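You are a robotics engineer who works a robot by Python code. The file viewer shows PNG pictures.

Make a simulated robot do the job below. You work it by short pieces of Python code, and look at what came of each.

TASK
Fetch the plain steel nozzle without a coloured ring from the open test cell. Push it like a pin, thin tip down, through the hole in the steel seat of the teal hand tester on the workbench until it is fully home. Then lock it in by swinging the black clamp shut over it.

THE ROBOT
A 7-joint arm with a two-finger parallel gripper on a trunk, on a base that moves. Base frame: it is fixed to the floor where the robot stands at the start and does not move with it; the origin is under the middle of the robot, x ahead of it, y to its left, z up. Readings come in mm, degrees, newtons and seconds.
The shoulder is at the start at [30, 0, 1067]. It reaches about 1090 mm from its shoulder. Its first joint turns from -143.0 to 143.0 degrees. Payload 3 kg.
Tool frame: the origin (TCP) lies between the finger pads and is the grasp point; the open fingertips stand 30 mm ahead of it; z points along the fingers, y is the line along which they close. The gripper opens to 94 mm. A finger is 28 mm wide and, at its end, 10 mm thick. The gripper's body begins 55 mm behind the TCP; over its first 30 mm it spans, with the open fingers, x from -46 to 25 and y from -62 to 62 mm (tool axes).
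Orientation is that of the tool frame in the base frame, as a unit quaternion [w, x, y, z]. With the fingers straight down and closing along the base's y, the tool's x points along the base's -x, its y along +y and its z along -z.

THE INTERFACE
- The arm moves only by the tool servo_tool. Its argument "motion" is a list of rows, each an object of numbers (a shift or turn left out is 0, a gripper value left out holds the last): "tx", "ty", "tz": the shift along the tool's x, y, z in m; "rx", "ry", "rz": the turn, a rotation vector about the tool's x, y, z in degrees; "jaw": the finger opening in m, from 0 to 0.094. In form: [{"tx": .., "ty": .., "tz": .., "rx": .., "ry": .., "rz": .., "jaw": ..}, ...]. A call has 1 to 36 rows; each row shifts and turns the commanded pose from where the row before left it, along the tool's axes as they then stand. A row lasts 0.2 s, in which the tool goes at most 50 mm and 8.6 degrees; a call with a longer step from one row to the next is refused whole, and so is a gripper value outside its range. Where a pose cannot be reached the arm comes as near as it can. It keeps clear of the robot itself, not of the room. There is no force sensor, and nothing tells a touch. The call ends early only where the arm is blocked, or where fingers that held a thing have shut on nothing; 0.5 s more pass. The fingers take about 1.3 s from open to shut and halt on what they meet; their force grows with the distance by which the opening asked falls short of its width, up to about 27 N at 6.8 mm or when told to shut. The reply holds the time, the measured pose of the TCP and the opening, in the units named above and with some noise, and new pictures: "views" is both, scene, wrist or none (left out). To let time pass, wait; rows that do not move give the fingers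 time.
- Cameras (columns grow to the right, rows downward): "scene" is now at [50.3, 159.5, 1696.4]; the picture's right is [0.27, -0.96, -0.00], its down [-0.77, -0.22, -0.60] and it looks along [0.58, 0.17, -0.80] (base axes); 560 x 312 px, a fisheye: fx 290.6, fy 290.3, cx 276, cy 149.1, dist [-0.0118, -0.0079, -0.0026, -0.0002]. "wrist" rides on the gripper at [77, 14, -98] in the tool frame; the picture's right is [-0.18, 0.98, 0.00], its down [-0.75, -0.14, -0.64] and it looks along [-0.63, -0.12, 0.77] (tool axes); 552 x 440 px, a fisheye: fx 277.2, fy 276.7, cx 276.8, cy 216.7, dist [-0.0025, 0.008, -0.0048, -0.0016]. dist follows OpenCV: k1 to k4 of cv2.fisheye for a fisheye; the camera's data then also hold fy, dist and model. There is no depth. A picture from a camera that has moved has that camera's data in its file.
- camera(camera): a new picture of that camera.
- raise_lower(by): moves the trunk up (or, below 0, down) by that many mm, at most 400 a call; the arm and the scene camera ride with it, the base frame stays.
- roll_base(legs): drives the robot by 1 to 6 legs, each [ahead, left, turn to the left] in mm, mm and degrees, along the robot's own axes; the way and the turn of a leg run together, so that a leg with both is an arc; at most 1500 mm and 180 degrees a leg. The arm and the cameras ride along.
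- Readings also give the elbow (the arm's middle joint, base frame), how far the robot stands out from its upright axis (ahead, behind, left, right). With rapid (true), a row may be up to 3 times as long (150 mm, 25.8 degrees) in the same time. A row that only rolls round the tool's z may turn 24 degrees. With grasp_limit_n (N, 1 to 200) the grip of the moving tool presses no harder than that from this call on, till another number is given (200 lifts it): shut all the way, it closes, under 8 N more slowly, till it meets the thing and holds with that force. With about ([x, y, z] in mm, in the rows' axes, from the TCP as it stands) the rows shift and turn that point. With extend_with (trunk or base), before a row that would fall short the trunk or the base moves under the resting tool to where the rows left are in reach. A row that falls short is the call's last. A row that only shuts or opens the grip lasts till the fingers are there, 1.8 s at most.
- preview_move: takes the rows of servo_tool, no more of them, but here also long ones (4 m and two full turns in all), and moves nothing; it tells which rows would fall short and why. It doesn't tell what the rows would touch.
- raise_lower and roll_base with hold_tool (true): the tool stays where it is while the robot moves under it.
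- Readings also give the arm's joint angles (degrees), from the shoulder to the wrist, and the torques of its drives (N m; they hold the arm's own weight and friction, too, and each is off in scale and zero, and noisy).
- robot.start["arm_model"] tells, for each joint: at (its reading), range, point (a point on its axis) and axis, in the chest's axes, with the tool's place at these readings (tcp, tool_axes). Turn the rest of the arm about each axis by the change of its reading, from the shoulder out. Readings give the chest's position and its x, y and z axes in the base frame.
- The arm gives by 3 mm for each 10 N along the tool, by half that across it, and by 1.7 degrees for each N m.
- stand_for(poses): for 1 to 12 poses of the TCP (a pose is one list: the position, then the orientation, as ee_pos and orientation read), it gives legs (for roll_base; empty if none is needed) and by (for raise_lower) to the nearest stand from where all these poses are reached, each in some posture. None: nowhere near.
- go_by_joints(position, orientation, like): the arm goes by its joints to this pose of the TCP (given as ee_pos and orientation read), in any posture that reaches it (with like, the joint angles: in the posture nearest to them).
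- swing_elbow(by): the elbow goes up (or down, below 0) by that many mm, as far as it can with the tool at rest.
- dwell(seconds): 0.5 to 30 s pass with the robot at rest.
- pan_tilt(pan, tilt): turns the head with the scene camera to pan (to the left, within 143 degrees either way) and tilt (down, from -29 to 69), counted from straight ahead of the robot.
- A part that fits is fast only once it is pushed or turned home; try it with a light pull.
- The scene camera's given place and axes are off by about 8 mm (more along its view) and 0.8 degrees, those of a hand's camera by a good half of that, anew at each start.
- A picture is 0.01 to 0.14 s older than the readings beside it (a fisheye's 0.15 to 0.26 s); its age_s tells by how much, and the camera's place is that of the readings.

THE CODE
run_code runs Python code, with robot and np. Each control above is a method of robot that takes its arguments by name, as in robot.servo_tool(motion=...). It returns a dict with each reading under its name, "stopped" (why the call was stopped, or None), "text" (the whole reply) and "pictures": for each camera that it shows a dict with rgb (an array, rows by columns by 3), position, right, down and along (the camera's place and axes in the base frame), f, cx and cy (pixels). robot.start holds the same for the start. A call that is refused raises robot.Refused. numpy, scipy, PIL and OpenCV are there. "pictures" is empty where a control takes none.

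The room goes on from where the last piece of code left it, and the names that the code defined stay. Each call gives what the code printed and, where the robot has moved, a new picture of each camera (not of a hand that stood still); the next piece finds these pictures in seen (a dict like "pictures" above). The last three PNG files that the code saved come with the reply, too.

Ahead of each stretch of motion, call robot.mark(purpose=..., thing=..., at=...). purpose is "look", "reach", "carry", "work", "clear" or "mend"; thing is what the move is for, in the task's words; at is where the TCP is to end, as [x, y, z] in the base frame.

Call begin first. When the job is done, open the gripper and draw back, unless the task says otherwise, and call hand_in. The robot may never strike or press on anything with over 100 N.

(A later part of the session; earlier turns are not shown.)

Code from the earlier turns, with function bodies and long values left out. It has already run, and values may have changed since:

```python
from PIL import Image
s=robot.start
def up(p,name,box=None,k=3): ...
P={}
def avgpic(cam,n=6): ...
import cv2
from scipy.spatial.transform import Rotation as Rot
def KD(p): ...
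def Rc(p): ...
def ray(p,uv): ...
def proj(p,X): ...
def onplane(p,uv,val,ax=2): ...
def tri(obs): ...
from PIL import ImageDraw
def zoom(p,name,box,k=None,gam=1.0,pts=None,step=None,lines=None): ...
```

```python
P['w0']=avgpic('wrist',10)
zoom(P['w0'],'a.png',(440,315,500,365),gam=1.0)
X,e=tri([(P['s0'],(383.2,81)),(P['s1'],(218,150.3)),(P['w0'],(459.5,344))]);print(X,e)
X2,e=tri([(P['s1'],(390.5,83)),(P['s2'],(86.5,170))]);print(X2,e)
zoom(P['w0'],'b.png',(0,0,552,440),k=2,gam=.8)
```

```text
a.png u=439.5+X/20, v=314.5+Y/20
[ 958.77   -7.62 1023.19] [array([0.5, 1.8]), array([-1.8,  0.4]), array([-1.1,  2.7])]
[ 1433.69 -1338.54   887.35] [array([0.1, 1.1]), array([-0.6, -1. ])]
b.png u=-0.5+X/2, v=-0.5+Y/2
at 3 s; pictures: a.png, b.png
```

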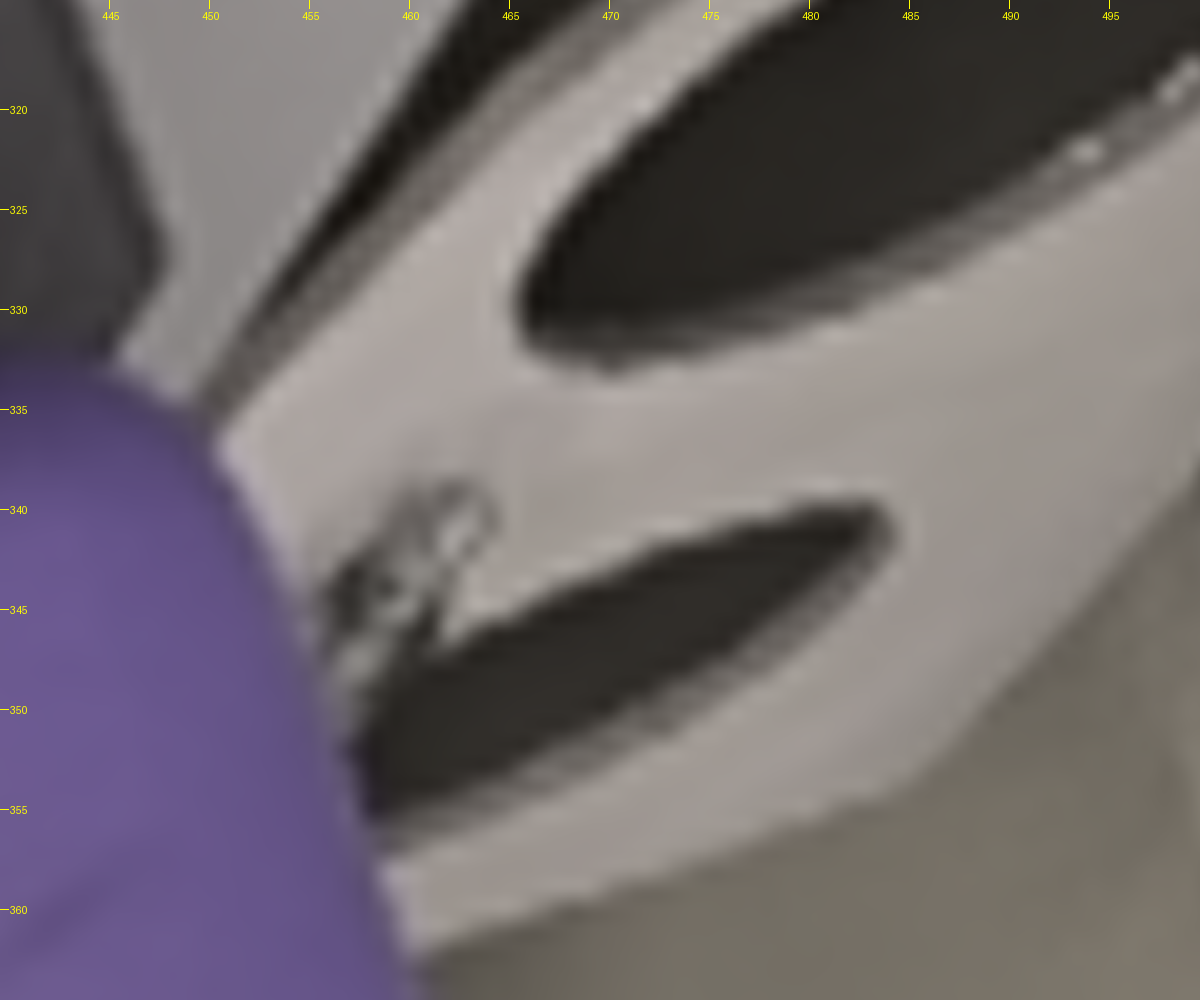

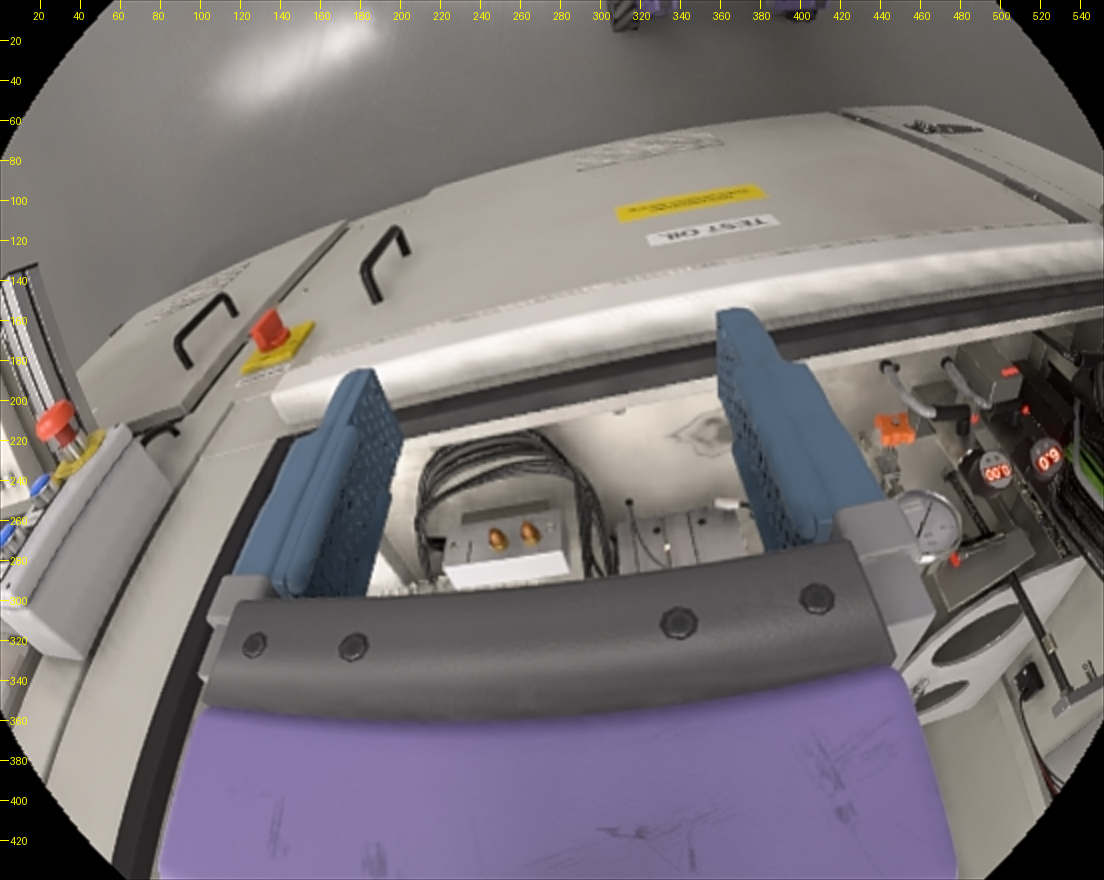

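```python
feat={
'testoil':[('s0',(406.5,240)),('s1',(315.5,272.5)),('w0',(356.5,115))],
'yellow':[('s0',(397.5,248)),('s1',(313.5,283)),('w0',(345,101))],
'postbrass':[('s0',(376,106)),('s1',(219.3,178)),('w0',(524,321.5))],
'gauge1':[('s0',(405.5,159.5)),('s1',(269.5,209)),('w0',(463,262))],
'valve1':[('s0',(398.5,181)),('s1',(275,231)),('w0',(447,214))],
'dig':[('s0',(383.5,164.5)),('s1',(253,225)),('w0',(498.5,235.5))],
'redcap':[('s0',(385.5,137.5)),('s1',(243,200)),('w0',(477,279))],
'hole2':[('s0',(368,98)),('s1',(210.5,173)),('w0',(489,317))],
'hole1':[('s0',(367,67)),('s1',(198.3,144.3)),('w0',(468,348))],
'armend':[('s0',(381,89)),('s1',(215.5,160)),('w0',(530,355))],
}
for k,v in feat.items():
    X,e=tri([(P[a],b) for a,b in v]); print(k,X,e)
print('floor corner',onplane(P['s0'],(289,262),0),onplane(P['s0'],(247,254),0),onplane(P['s0'],(450,279),0))
for uv in [(392,200),(427,172),(515,310),(240,180)]: print(uv,onplane(P['s2'],uv,0))
for uv in [(415,126),(219,123),(393,103),(229,101),(373,116)]: print(uv,onplane(P['s2'],uv,900))
X,e=tri([(P['s2'],(189,232.5)),(P['w0'],(27,210))]);print('estop',X,e)
X,e=tri([(P['s2'],(226,238)),(P['w0'],(10,133))]);print('kb rail end',X,e)
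```

```text
testoil [ 483.11 -222.19  724.45] [array([0.9, 0.2]), array([-1.3, -0.3]), array([-0.5, -1.4])]
yellow [ 482.95 -223.45  628.34] [array([1. , 0.4]), array([-1.5, -0.3]), array([-0.5, -1.1])]
postbrass [ 732.7    29.85 1091.85] [array([1. , 1.3]), array([-1.6, -0.2]), array([-0.3,  0.9])]
gauge1 [ 638.12 -103.8   987.88] [array([0.8, 0.5]), array([-0.9,  0. ]), array([-0.1,  0. ])]
valve1 [ 601.87 -107.55  910.86] [array([0.6, 1.1]), array([-1.1, -0.4]), array([-0.1,  0.4])]
dig [605.57 -33.52 976.56] [array([1. , 0.9]), array([-1.4, -0.4]), array([-0.1, -0.1])]
redcap [719.71 -35.65 977.16] [array([1.1, 0.9]), array([-1.4, -0.4]), array([-0. , -0.4])]
hole2 [ 858.29   44.38 1009.58] [array([0.8, 1.3]), array([-1.4, -0.2]), array([-0.3,  0.9])]
hole1 [1041.68   58.62 1014.93] [array([0.7, 1.4]), array([-1.5,  0.1]), array([-0.6,  1.6])]
armend [ 750.53   28.52 1152.06] [array([1.3, 0.4]), array([-1.3, -0.2]), array([ 0.2, -0.8])]
floor corner [502.1  212.15   0.  ] [480.6  466.22   0.  ] [ 580.11 -853.4     0.  ]
(392, 200) [-1064.28 -2490.15     0.  ]
(427, 172) [-1754.23 -3140.45     0.  ]
(515, 310) [-1832.07  -860.65     0.  ]
(240, 180) [  642.55 -2794.72     0.  ]
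(415, 126) [-1093.2  -2371.26   900.  ]
(219, 123) [  670.88 -2245.44   900.  ]
(393, 103) [-1101.45 -3130.9    900.  ]
(229, 101) [  751.74 -2948.08   900.  ]
(373, 116) [ -729.4  -2590.79   900.  ]
estop [ 422.55 -816.88  943.57] [array([-0.8, -0.6]), array([-0.2, -2.4])]
kb rail end [ 293.91 -932.11  817.27] [array([0.5, 1. ]), array([-1. ,  2.1])]
at 3 s; pictures: none, as the robot has not moved
```

```python
robot.mark(purpose="look", thing="open test cell", at=[373.5,-353.6,1127.4])
r=robot.pan_tilt(pan=-12,tilt=14)
P['s3']=avgpic('scene',8)
zoom(P['s3'],'a.png',(0,0,560,312),k=3,gam=.8)
u=proj(P['s3'],np.array([959,-8,1023]));print(u,P['s3']['position'])
zoom(P['s3'],'b.png',(u[0]-30,u[1]-25,u[0]+30,u[1]+20))
```

```text
a.png u=-0.5+X/3, v=-0.5+Y/3
[259.92 277.54] [  74.1  115.6 1761. ]
b.png u=228.5+X/22, v=251.5+Y/22
at 5 s; pictures: scene, wrist, a.png, b.png
```

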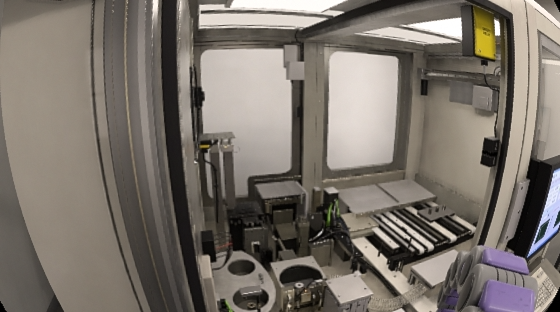

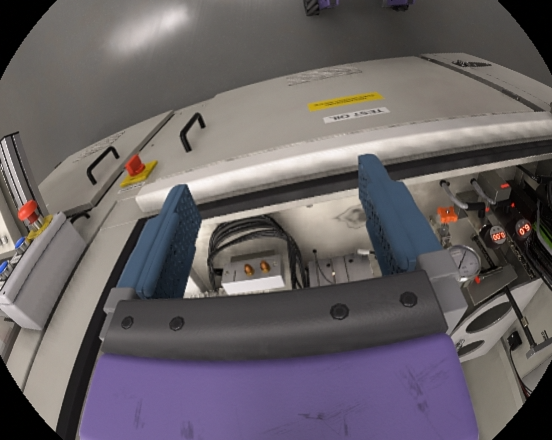

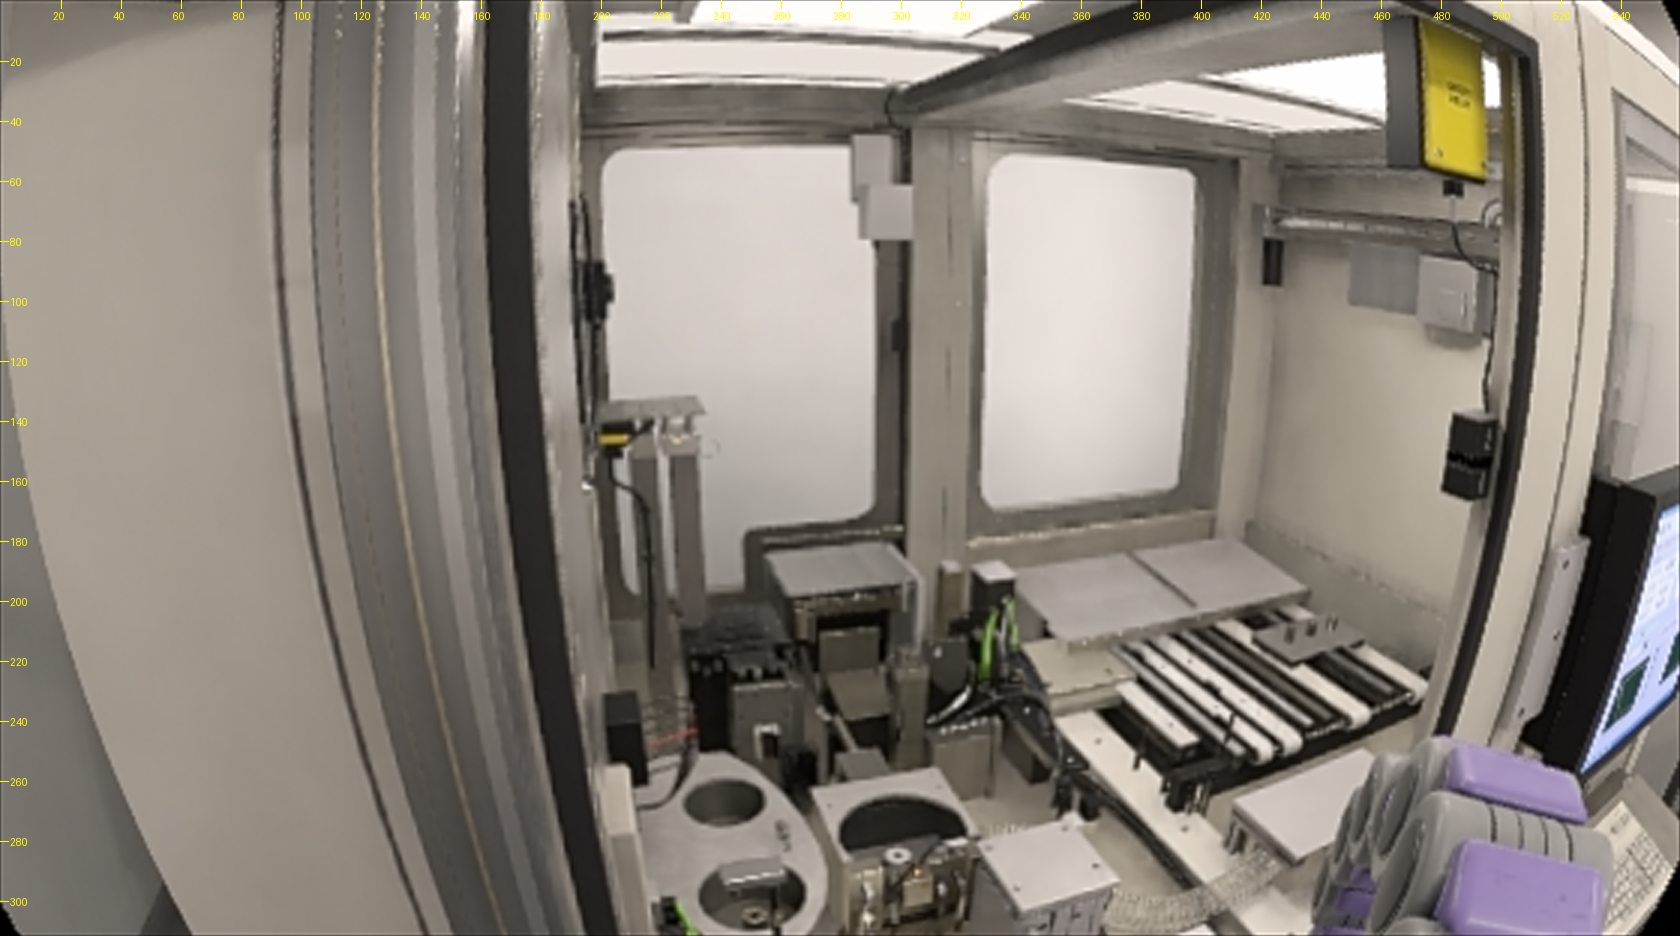

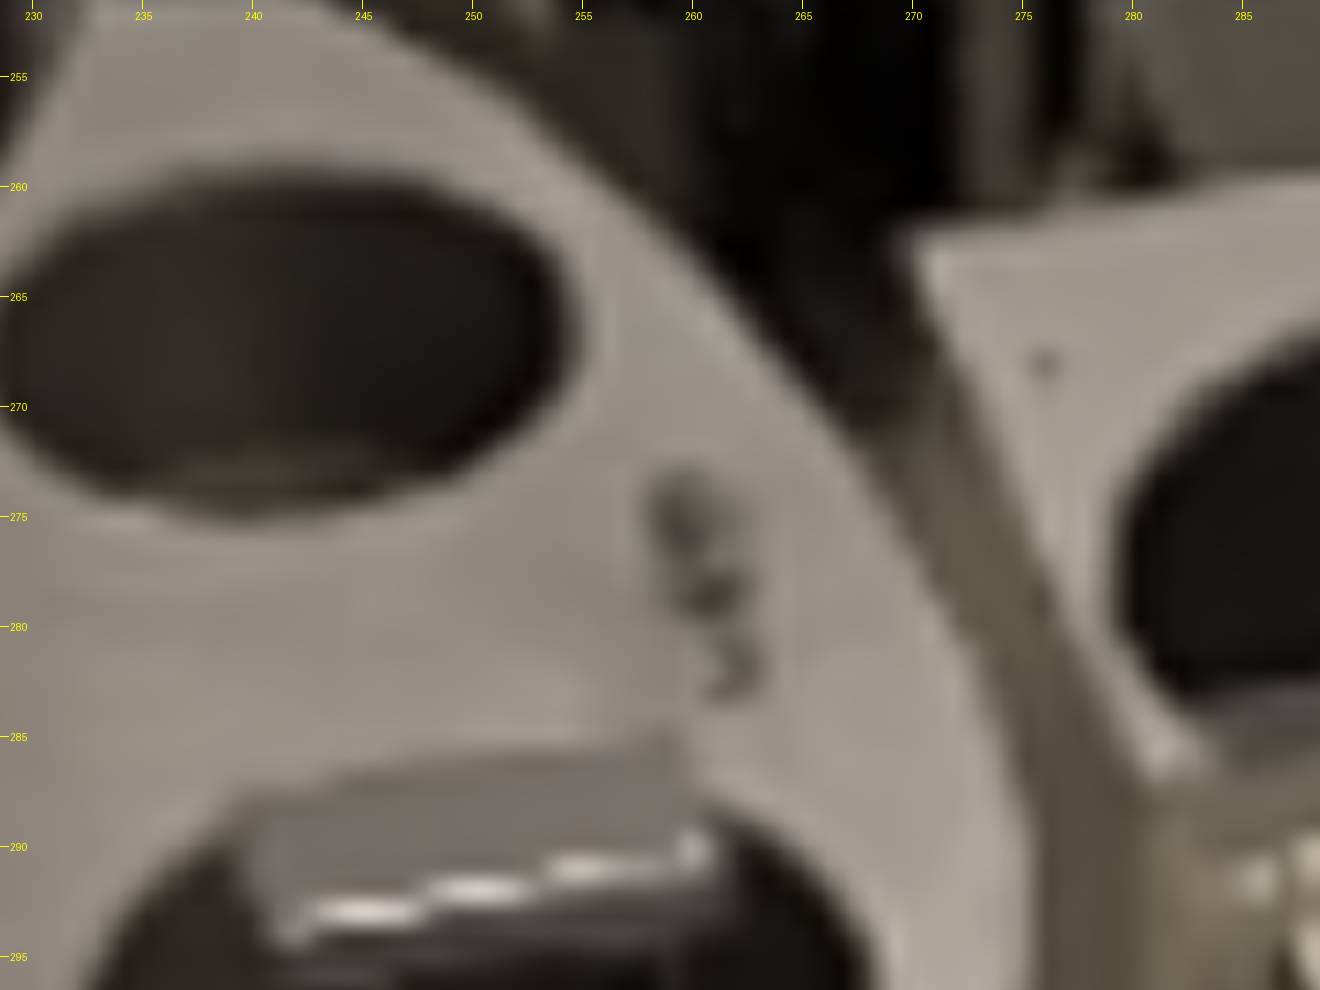

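```python
def q2R(q): return Rot.from_quat([q[1],q[2],q[3],q[0]]).as_matrix()
def R2q(R):
    q=Rot.from_matrix(R).as_quat(); return [float(q[3]),float(q[0]),float(q[1]),float(q[2])]
def Rz(a): return Rot.from_euler('z',a,degrees=True).as_matrix()
def Ry(a): return Rot.from_euler('y',a,degrees=True).as_matrix()
def Rx(a): return Rot.from_euler('x',a,degrees=True).as_matrix()
Rdown=np.diag([-1.,1,-1])
print(onplane(P['s3'],(259.3,273.5),1025),onplane(P['s3'],(261.8,283),1020))
print(onplane(P['s1'],(217.3,148),1025),onplane(P['s1'],(219.8,157),1020))
for flip in (0,180):
  for a in (-30,-15,0,15,30):
    R=Ry(a)@Rz(flip)@Rdown
    pos=np.array([972,-8,1022])-R[:,2]*22
    try:
        r=robot.stand_for(poses=[list(map(float,pos))+R2q(R)])
        print(flip,a,R[:,2],r['text'].replace('\n',' | '))
    except Exception as ex: print(flip,a,ex)
```

```text
[ 982.62   -9.46 1025.  ] [ 927.89   -9.97 1020.  ]
[ 971.71  -15.1  1025.  ] [ 919.53  -12.48 1020.  ]
0 -30 [ 0.5   0.   -0.87] legs: [[150.0, 0.0, 0.0]] | by: 0.0
0 -15 [ 0.26  0.   -0.97] legs: [[150.0, 0.0, 0.0]] | by: 100.0
0 0 [ 0.  0. -1.] legs: [[1200.0, 525.0, 0.0]] | by: 0.0
0 15 [-0.26  0.   -0.97] legs: [[1200.0, 525.0, 0.0]] | by: 0.0
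0 30 [-0.5   0.   -0.87] legs: [[1200.0, 525.0, 0.0]] | by: 0.0
180 -30 [ 0.5   0.   -0.87] legs: [[150.0, 0.0, 0.0]] | by: 0.0
180 -15 [ 0.26  0.   -0.97] legs: [[150.0, -75.0, 0.0]] | by: 100.0
180 0 [ 0.  0. -1.] legs: [[1200.0, 525.0, 0.0]] | by: 0.0
180 15 [-0.26  0.   -0.97] legs: [[1200.0, 525.0, 0.0]] | by: 0.0
180 30 [-0.5   0.   -0.87] legs: [[1200.0, 525.0, 0.0]] | by: 0.0
at 5 s; pictures: scene, wrist
```

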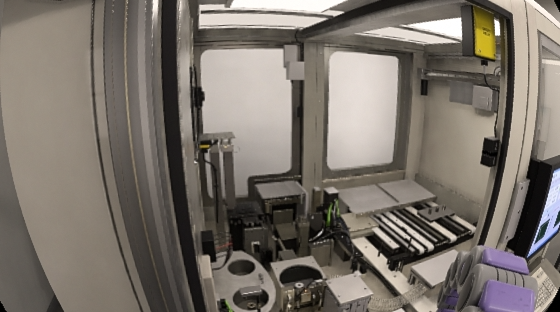

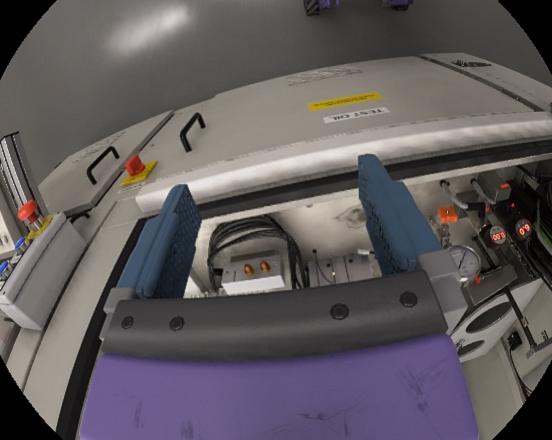

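```python
def state():
    r=robot.camera(camera='scene'); return r
r=state(); print(r.keys()); print(r['text'])
cur=dict(pos=np.array([373.6,-353.7,1127.5]),R=q2R([0,0,1,0.001]))
def row_to(p0,R0,p1,R1):
    t=R0.T@(np.array(p1)-p0)/1000; rv=Rot.from_matrix(R0.T@R1).as_rotvec(degrees=True)
    return dict(tx=float(t[0]),ty=float(t[1]),tz=float(t[2]),rx=float(rv[0]),ry=float(rv[1]),rz=float(rv[2]))
for z in (1045,945,845):
  for x in (720,760,800,900):
    r=robot.preview_move(motion=[row_to(cur['pos'],cur['R'],[x,0,z],Rdown)])
    print(x,z,r['text'].replace('\n',' | '))
print(r)
```

```text
dict_keys(['stopped', 'text', 'taken', 'pictures'])
taken
720 1045 every row is in reach
760 1045 every row is in reach
800 1045 would fall short: row 1 (row 1: the arm can't take that pose from this posture; short by 55.0 mm and 0.0 degrees; no clear posture reaches the last pose from here; it does with the base 100.0 mm ahead and 0.0 to the left; it does with the tool turned by [11.0, -11.0, 0.0] degrees about the base axes; with extend_with the robot looks for a place from which the rows are in reach)
900 1045 would fall short: row 1 (row 1: joint 6 at its end (1 is at the shoulder); short by 183.0 mm and 0.0 degrees; no clear posture reaches the last pose from here; it does with the base 200.0 mm ahead and 0.0 to the left; with extend_with the robot looks for a place from which the rows are in reach)
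720 945 every row is in reach
760 945 every row is in reach
800 945 would fall short: row 1 (row 1: the arm can't take that pose from this posture; short by 48.0 mm and 0.0 degrees; no clear posture reaches the last pose from here; it does with the base 100.0 mm ahead and 0.0 to the left; it does with the tool turned by [11.0, -11.0, 0.0] degrees about the base axes; with extend_with the robot looks for a place from which the rows are in reach)
900 945 would fall short: row 1 (row 1: the arm can't take that pose from this posture; short by 178.0 mm and 0.0 degrees; no clear posture reaches the last pose from here; it does with the base 200.0 mm ahead and 0.0 to the left; with extend_with the robot looks for a place from which the rows are in reach)
720 845 every row is in reach
760 845 would fall short: row 1 (row 1: joint 2 at its end (1 is at the shoulder); short by 6.0 mm and 0.0 degrees; the last pose is in reach with the trunk moved by -50.0 mm; with extend_with the robot looks for a place from which the rows are in reach)
800 845 would fall short: row 1 (row 1: joint 2 at its end (1 is at the shoulder); short by 59.0 mm and 0.0 degrees; no clear posture reaches the last pose from here; it does with the base 100.0 mm ahead and 0.0 to the left; it does with the tool turned by [0.0, -15.0, 0.0] degrees about the base axes; with extend_with the robot looks for a place from which the rows are in reach)
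900 845 would fall short: row 1 (row 1: the arm can't take that pose from this posture; short by 187.0 mm and 0.0 degrees; no clear posture reaches the last pose from here; it does with the base 200.0 mm ahead and 0.0 to the left; with extend_with the robot looks for a place from which the rows are in reach)
{'stopped': None, 'text': "would fall short: row 1 (row 1: the arm can't take that pose from this posture; short by 187.0 mm and 0.0 degrees; no clear posture reaches the last pose from here; it does with the base 200.0 mm ahead and 0.0 to the left; with extend_with the robot looks for a place from which the rows are in reach)", 'would fall short': "row 1 (row 1: the arm can't take that pose from this posture; short by 187.0 mm and 0.0 degrees; no clear posture reaches the last pose from here; it does with the base 200.0 mm ahead and 0.0 to the left; with extend_with the robot looks for a place from which the rows are in reach)", 'pictures': {}}
at 5 s; pictures: scene, wrist
```

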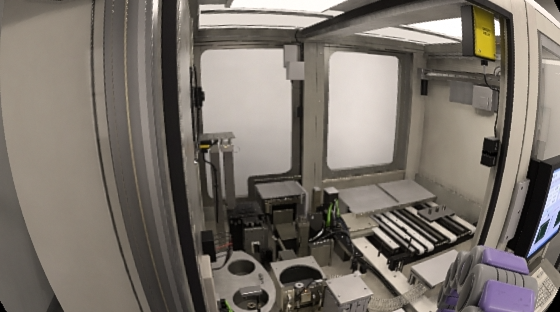

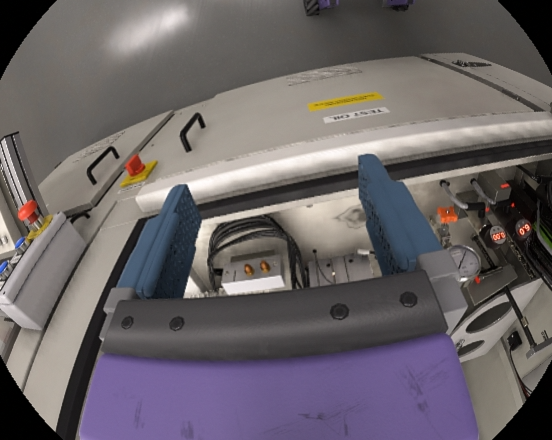

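```python
def path_rows(poses):
    return [row_to(np.array(a[0],float),a[1],b[0],b[1]) for a,b in zip(poses[:-1],poses[1:])]
def test(bx,by,dz,tilt,yaw=180,tipx=968):
    off=np.array([bx,by,dz])
    R=Rz(yaw-180)@Ry(-tilt)@Rz(180)@Rdown
    g=np.array([tipx,-10,1022])-R[:,2]*22-off
    poses=[(cur['pos'],cur['R']),((cur['pos']+g)/2+[0,0,60],Rz(90)@Rdown),(g+[-30,0,90],R),(g,R)]
    return robot.preview_move(motion=path_rows(poses))['text']
for dz in (0,60,120):
    for tilt in (0,3,6,9,12):
        t=test(200,-125,dz,tilt); print(dz,tilt,t[:150])
        if t.startswith('every'): break
print('handle',tri([(P['s0'],(463,266)),(P['w0'],(199,114))]))
print('sill',onplane(P['s0'],(400,225),483,0),onplane(P['w0'],(330,140),483,0),onplane(P['w0'],(330,67),483,0),onplane(P['w0'],(330,67),0),onplane(P['s0'],(370,275),483,0))
print('wheel',onplane(P['w0'],(312,15),80),onplane(P['s0'],(284,297),80))
```

```text
0 0 would fall short: row 2, 3 (row 2: joint 6 at its end (1 is at the shoulder); short by 8.0 mm and 2.0 degrees; no clear posture reaches the last pose 
0 3 would fall short: row 3 (row 3: joint 7 at its end (1 is at the shoulder); short by 24.0 mm and 0.0 degrees; the last pose is in reach with the trunk 
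0 6 every row is in reach
60 0 would fall short: row 3 (row 3: joint 7 at its end (1 is at the shoulder); short by 48.0 mm and 0.0 degrees; no clear posture reaches the last pose fr
60 3 every row is in reach
120 0 would fall short: row 3 (row 3: joint 7 at its end (1 is at the shoulder); short by 43.0 mm and 0.0 degrees; no clear posture reaches the last pose fr
120 3 every row is in reach
handle (array([ 457.05, -556.05,  609.64]), [array([-0.1, -0.4]), array([-0.4, -0.6])])
sill [ 483.   -146.07  837.17] [ 483.   -291.15  828.72] [ 483.   -178.55  191.9 ] [ 517.62 -148.41    0.  ] [ 483.   -240.65  167.19]
wheel [ 278.99 -200.14   80.  ] [275.82 182.3   80.  ]
at 5 s; pictures: scene, wrist
```

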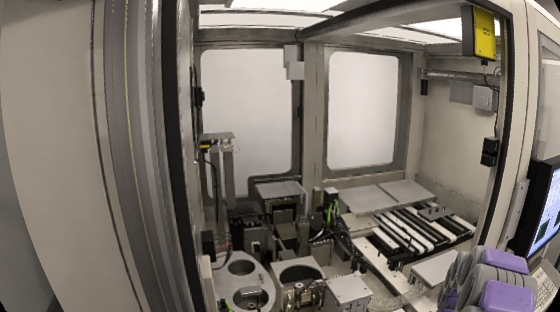

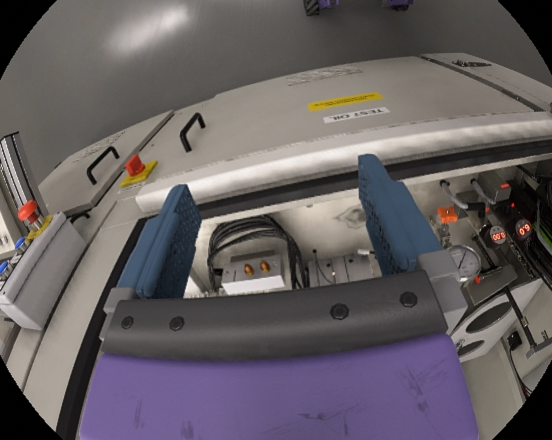

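```python
pr=onplane(P['s3'],(482,220),490,0); pl=onplane(P['s3'],(185,200),490,0); print('right post',pr,'left post',pl)
assert pr[1]<-620
LOG=[]
def upd(r,show=True):
    cur['pos']=np.array(r['ee_pos'],float); cur['R']=q2R(r['orientation']); cur['r']=r
    LOG.append({k:v for k,v in r.items() if k!='pictures'})
    if show: print('stopped:',r['stopped'],'|',r['text'].replace('\n',' | '))
    return r
LOG.append({k:v for k,v in s.items() if k!='pictures'})
robot.mark(purpose="reach", thing="plain steel nozzle", at=[563,-504,1227])
upd(robot.raise_lower(by=100))
r=upd(robot.roll_base(legs=[[190,-147,0]]))
r=upd(robot.pan_tilt(pan=0,tilt=50))
P['s4']=avgpic('scene',8)
zoom(P['s4'],'a.png',(0,0,560,312),k=3,gam=.8)
u=proj(P['s4'],np.array([959,-8,1023]));print(u,P['s4']['position'])
zoom(P['s4'],'b.png',(u[0]-30,u[1]-25,u[0]+30,u[1]+20))
```

```text
right post [ 490.   -524.   1432.14] left post [ 490.    170.78 1580.27]
Traceback (most recent call last):
  File "code12", line 3, in <module>
    assert pr[1]<-620
           ^^^^^^^^^^
AssertionError
at 5 s; pictures: none, as the robot has not moved
```

```python
for x in (483,500,520):
    print(x,'w0',onplane(P['w0'],(142,219),x,0),onplane(P['w0'],(137,195),x,0),onplane(P['w0'],(75,400),x,0),onplane(P['w0'],(120,270),x,0))
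    print(x,'s3',onplane(P['s3'],(476,235),x,0),onplane(P['s3'],(484,235),x,0),onplane(P['s3'],(508,60),x,0),onplane(P['s3'],(482,155),x,0))
print(tri([(P['s1'],(443,20)),(P['s2'],(90,97)),(P['s3'],(489,153))]))
print('ctrl box',[onplane(P['w0'],uv,x,0) for uv,x in [((84,243),483),((40,328),483),((60,213),420)]])
print('switch',tri([(P['s0'],(500,249)),(P['w0'],(137,168))]))
zoom(P['s2'],'a.png',(60,40,260,312),gam=.8)
```

```text
483 w0 [ 483.   -562.36  959.77] [ 483.   -603.31  891.3 ] [ 483.   -554.08 1205.55] [ 483.   -556.96 1050.8 ]
483 s3 [ 483.   -504.94 1394.96] [ 483.   -548.01 1383.59] [ 483.   -532.61 1842.82] [ 483.   -447.55 1615.94]
500 w0 [ 500.   -582.58  935.62] [ 500.   -627.28  860.89] [ 500.   -573.55 1203.82] [ 500.   -576.69 1034.95]
500 s3 [ 500.   -530.74 1379.74] [ 500.  -575.6 1367.9] [ 500.   -559.56 1846.22] [ 500.   -470.96 1609.91]
520 w0 [ 520.   -606.38  907.2 ] [ 520.   -655.47  825.12] [ 520.   -596.46 1201.78] [ 520.   -599.91 1016.31]
520 s3 [ 520.   -561.09 1361.84] [ 520.   -608.06 1349.44] [ 520.   -591.26 1850.22] [ 520.   -498.51 1602.82]
(array([ 568.5 , -604.57, 1589.26]), [array([-0.2,  2.8]), array([-1.3, -2.3]), array([ 0.7, -0.1])])
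ctrl box [array([ 483.  , -659.85,  992.56]), array([ 483.  , -658.07, 1137.34]), array([ 420.  , -653.03, 1001.21])]
switch (array([ 528.91, -732.15,  676.81]), [array([0. , 0.2]), array([0.2, 0.3])])
a.png u=59.5+X/3, v=39.5+Y/3
at 5 s; pictures: a.png
```

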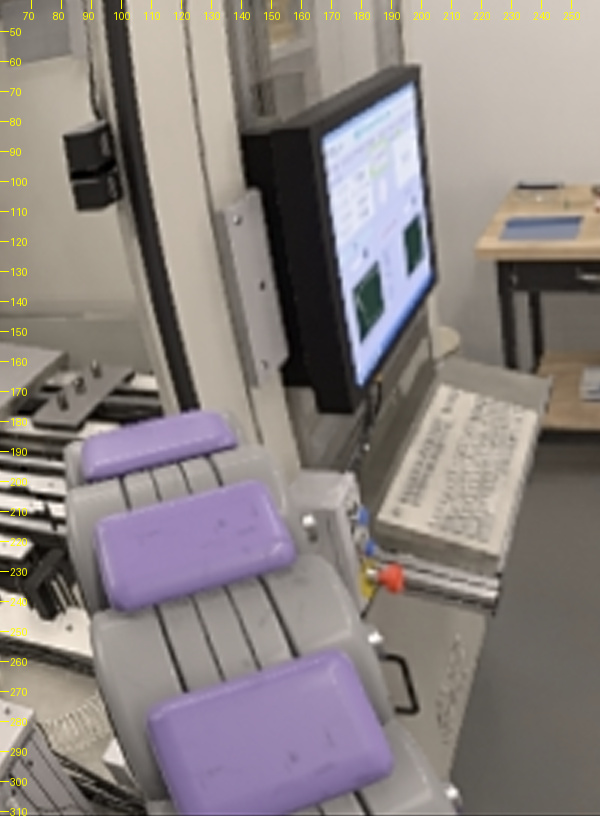

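```python
from scipy.spatial.transform import Slerp
from scipy.ndimage import gaussian_filter1d
LOG=[{k:v for k,v in s.items() if k!='pictures'}]
def upd(r,show=True):
    cur['pos']=np.array(r['ee_pos'],float); cur['R']=q2R(r['orientation']); cur['r']=r
    LOG.append({k:v for k,v in r.items() if k!='pictures'})
    if show: print('stopped:',r['stopped'],'|',r['text'].replace('\n',' | '))
    return r
def plan(wps,v=42,w=7.5,start=None,ease=True,sm=0.04,nmin=1):
    # smooth path through waypoints; returns list of poses incl. start
    st=start or (cur['pos'],cur['R'])
    W=[st]+[(np.array(p,float),R) for p,R in wps]
    c=[max(np.linalg.norm(b[0]-a[0])/v,Rot.from_matrix(a[1].T@b[1]).magnitude()*180/np.pi/w,1e-3) for a,b in zip(W[:-1],W[1:])]
    T=np.r_[0,np.cumsum(c)]; tt=np.linspace(0,T[-1],401)
    pos=np.stack([np.interp(tt,T,[x[0][i] for x in W]) for i in range(3)],1)
    if len(W)>2 and sm>0:
        ext=np.vstack([2*pos[0]-pos[:0:-1],pos,2*pos[-1]-pos[-2::-1]]); pos=gaussian_filter1d(ext,400*sm,axis=0)[400:801]
    sl=Slerp(T,Rot.from_matrix([x[1] for x in W]))
    n=max(nmin,int(np.ceil(T[-1])))
    while True:
        sp=np.array([min(1,(i+1)/2.5,(n-i)/2.5) for i in range(n)]) if ease else np.ones(n)
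        if sp.max()/sp.sum()*T[-1]<=1.0001: break
        n+=1
    ts=np.clip(np.r_[0,np.cumsum(sp)/sp.sum()*T[-1]],0,T[-1])
    return [(np.array([np.interp(t,tt,pos[:,i]) for i in range(3)]),sl(t).as_matrix()) for t in ts]
def go(wps,jaw=None,check=True,show=True,kw={},**k):
    rows=path_rows(plan(wps,**k))
    if jaw is not None: rows[0]['jaw']=jaw/1000
    assert len(rows)<=36,len(rows)
    if check:
        t=robot.preview_move(motion=rows)['text']
        if not t.startswith('every'): print('PREVIEW',t); return None
    return upd(robot.servo_tool(motion=rows,**kw),show)
robot.mark(purpose="reach", thing="plain steel nozzle", at=[750,-147,1250])
upd(robot.raise_lower(by=100))
r=go([([560,0,1250],Rz(163)@Rdown)],jaw=50)
if r is not None and not r['stopped']:
    r=upd(robot.roll_base(legs=[[192,-147,0]]))
    r=upd(robot.pan_tilt(pan=0,tilt=50))
    P['s4']=avgpic('scene',8);P['w4']=avgpic('wrist',4)
    zoom(P['s4'],'a.png',(0,0,560,312),k=3,gam=.8)
    u=proj(P['s4'],np.array([959,-8,1023]));print(u,P['s4']['position'])
    zoom(P['s4'],'b.png',(u[0]-30,u[1]-25,u[0]+30,u[1]+20))
    zoom(P['w4'],'c.png',(0,0,552,440),k=2,gam=.8)
```

```text
stopped: None | time_s: 6.8 | ee_pos: [373.3, -352.4, 1227.1] | orientation: [0.0, 0.0, 1.0, 0.001] | opening: 94.1 | joint angles: [43.1, 9.4, 3.1, 23.6, -6.4, 19.1, -42.5] | joint torques: [-1.88, -16.39, -0.8, -2.86, -0.1, -0.13, -0.15] | elbow: [243.7, -233.0, 1610.0] | trunk travel left (down, up): [-259.0, 131.0] | robot x, y, heading: [-2.8, -3.0, -0.1] | stands out: [442.0, 265.0, 235.0, 421.0] | chest position: [3.1, -1.8, 1251.9] | chest axes: [[1.0, 0.0, -0.0017], [0.0, 1.0, 0.0016], [0.0017, -0.0016, 1.0]] | head pan, tilt: [-12.0, 14.1]
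stopped: None | time_s: 12.8 | ee_pos: [559.0, 0.3, 1250.5] | orientation: [0.003, 0.989, -0.149, 0.0] | opening: 50.0 | joint angles: [-16.9, 10.1, 15.3, 19.6, -28.1, 23.3, -152.1] | joint torques: [-1.75, -16.17, -4.18, -2.75, -0.07, -0.05, -0.17] | elbow: [361.8, -38.1, 1600.1] | joints allow a turn about the tool's z of: [350.0, -20.0] | trunk travel left (down, up): [-259.0, 131.0] | robot x, y, heading: [-2.8, -3.0, -0.1] | stands out: [655.0, 265.0, 235.0, 235.0] | chest position: [2.1, -0.5, 1252.7] | chest axes: [[1.0, 0.0, -0.0022], [0.0, 1.0, -0.0004], [0.0022, 0.0004, 1.0]] | head pan, tilt: [-12.0, 14.1]
stopped: None | time_s: 15.1 | ee_pos: [752.6, -147.0, 1250.7] | orientation: [0.002, 0.989, -0.15, -0.002] | opening: 50.0 | joint angles: [-16.9, 10.1, 15.3, 19.6, -28.1, 23.3, -152.2] | joint torques: [-1.98, -16.66, -4.81, -3.04, -0.03, -0.06, -0.15] | elbow: [554.6, -183.6, 1599.8] | trunk travel left (down, up): [-260.0, 130.0] | robot x, y, heading: [194.6, -143.6, 0.2] | stands out: [655.0, 297.0, 269.0, 269.0] | chest position: [198.3, -145.5, 1252.3] | chest axes: [[1.0, -0.0015, -0.0024], [0.0015, 1.0, -0.0005], [0.0024, 0.0005, 1.0]] | head pan, tilt: [-12.0, 14.1]
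stopped: None | time_s: 16.5 | ee_pos: [752.7, -146.6, 1250.8] | orientation: [0.002, 0.989, -0.15, -0.002] | opening: 50.0 | joint angles: [-16.9, 10.1, 15.3, 19.6, -28.1, 23.3, -152.2] | joint torques: [-1.74, -16.65, -4.38, -3.78, -0.1, -0.1, -0.15] | elbow: [554.6, -183.6, 1599.8] | trunk travel left (down, up): [-260.0, 130.0] | robot x, y, heading: [194.7, -143.3, 0.2] | stands out: [655.0, 298.0, 269.0, 269.0] | chest position: [198.3, -145.3, 1252.3] | chest axes: [[1.0, -0.0015, -0.0024], [0.0015, 1.0, -0.0003], [0.0024, 0.0003, 1.0]] | head pan, tilt: [-0.1, 49.9]
a.png u=-0.5+X/3, v=-0.5+Y/3
[276.03 138.11] [ 253.6   -5.2 1801.4]
b.png u=245.5+X/22, v=112.5+Y/22
c.png u=-0.5+X/2, v=-0.5+Y/2
at 17 s; pictures: scene, wrist, a.png, b.png, c.png
```

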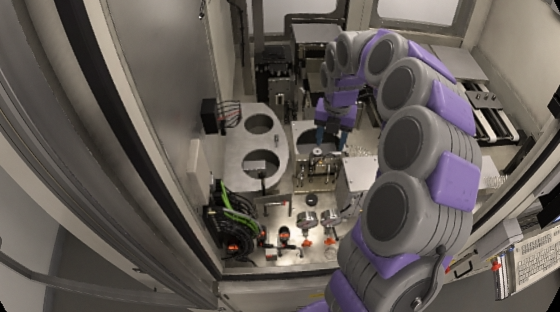

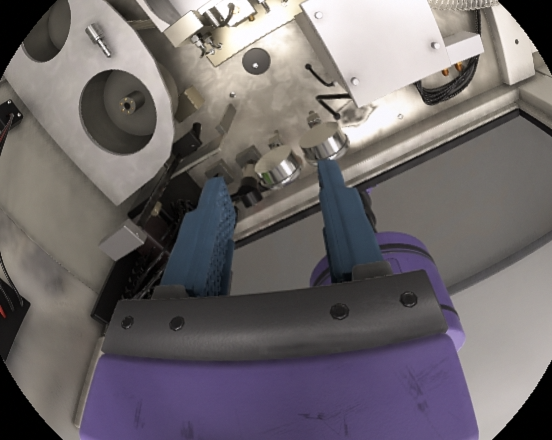

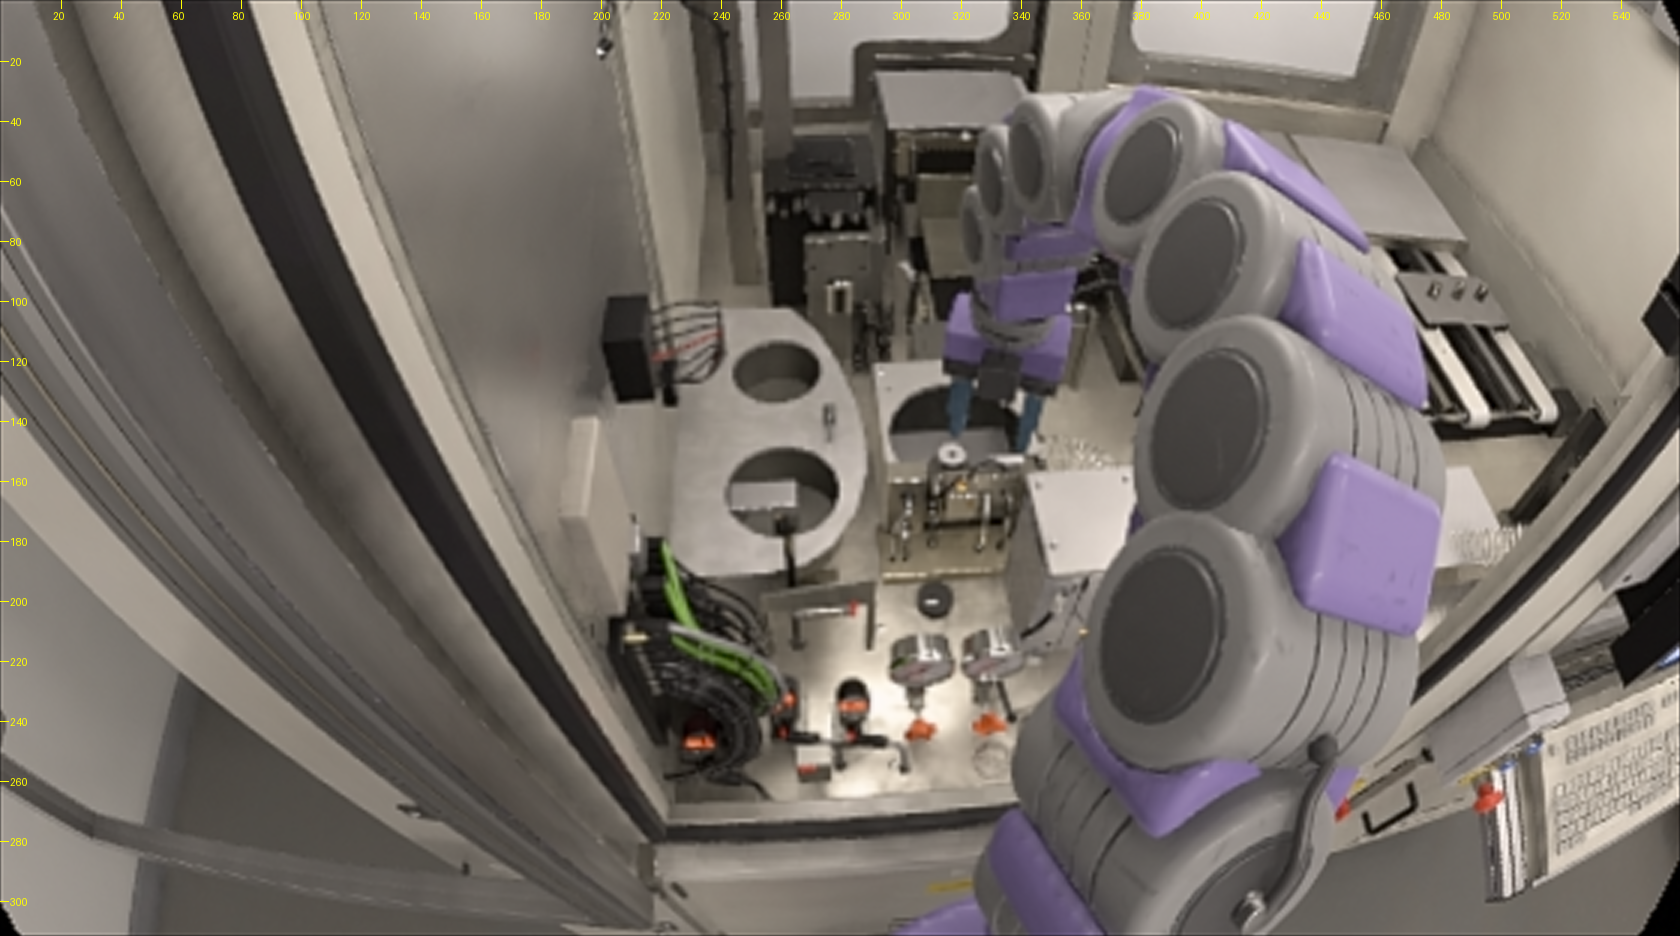

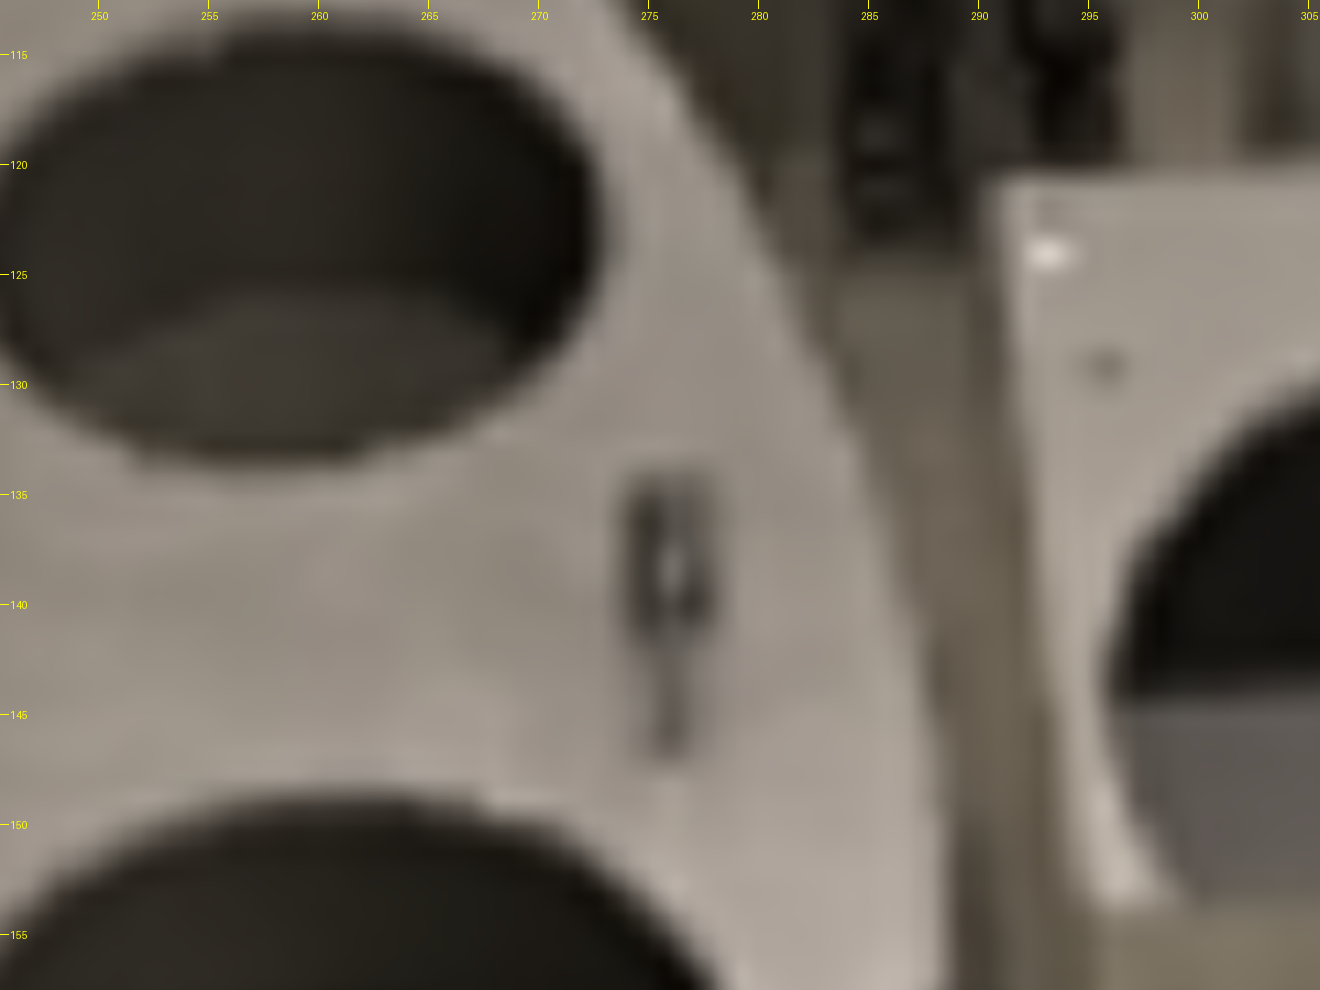

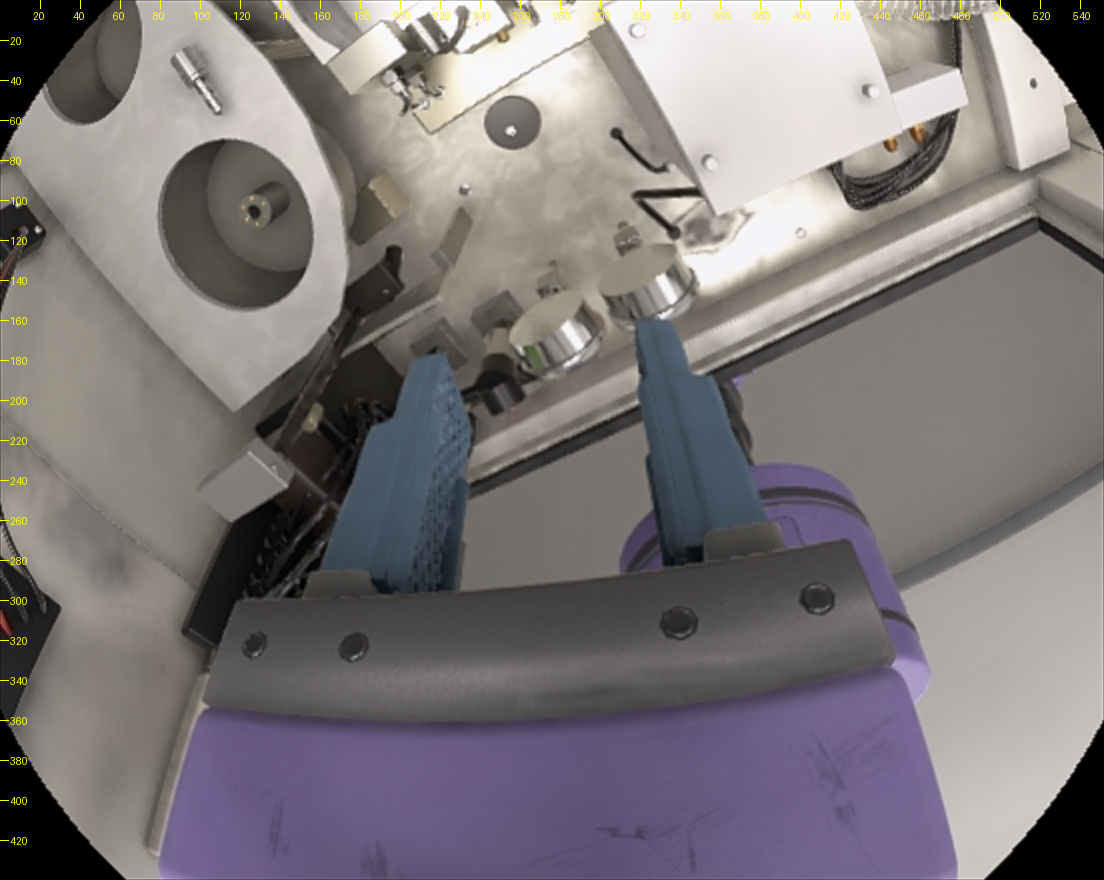

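```python
P['w4']=avgpic('wrist',8)
zoom(P['w4'],'a.png',(65,10,135,70))
zoom(P['s4'],'b.png',(460,80,510,115))
print(tri([(P['w4'],(107.5,55)),(P['s4'],(276,146.5)),(P['w0'],(463,340.5)),(P['s3'],(261.8,282.5))]))
print(tri([(P['w4'],(94,32.5)),(P['s4'],(275.8,137.8)),(P['w0'],(458,346.5)),(P['s3'],(260.2,276.3))]))
print(tri([(P['w4'],(107.5,55)),(P['w0'],(463,340.5))]))
```

```text
a.png u=64.5+X/16, v=9.5+Y/16
b.png u=459.5+X/28, v=79.5+Y/28
(array([ 911.56,   -7.7 , 1031.15]), [array([ 2.5, -5.9]), array([-0. ,  0.1]), array([2.9, 1.3]), array([0.1, 1.1])])
(array([ 950.03,   -7.77, 1030.73]), [array([ 0.7, -5.7]), array([0.2, 0.7]), array([2.4, 1.5]), array([-0. ,  1.2])])
(array([ 910.39,   -6.88, 1028.33]), [array([ 3.7, -5.2]), array([ 3., -0.])])
at 17 s; pictures: a.png, b.png
```

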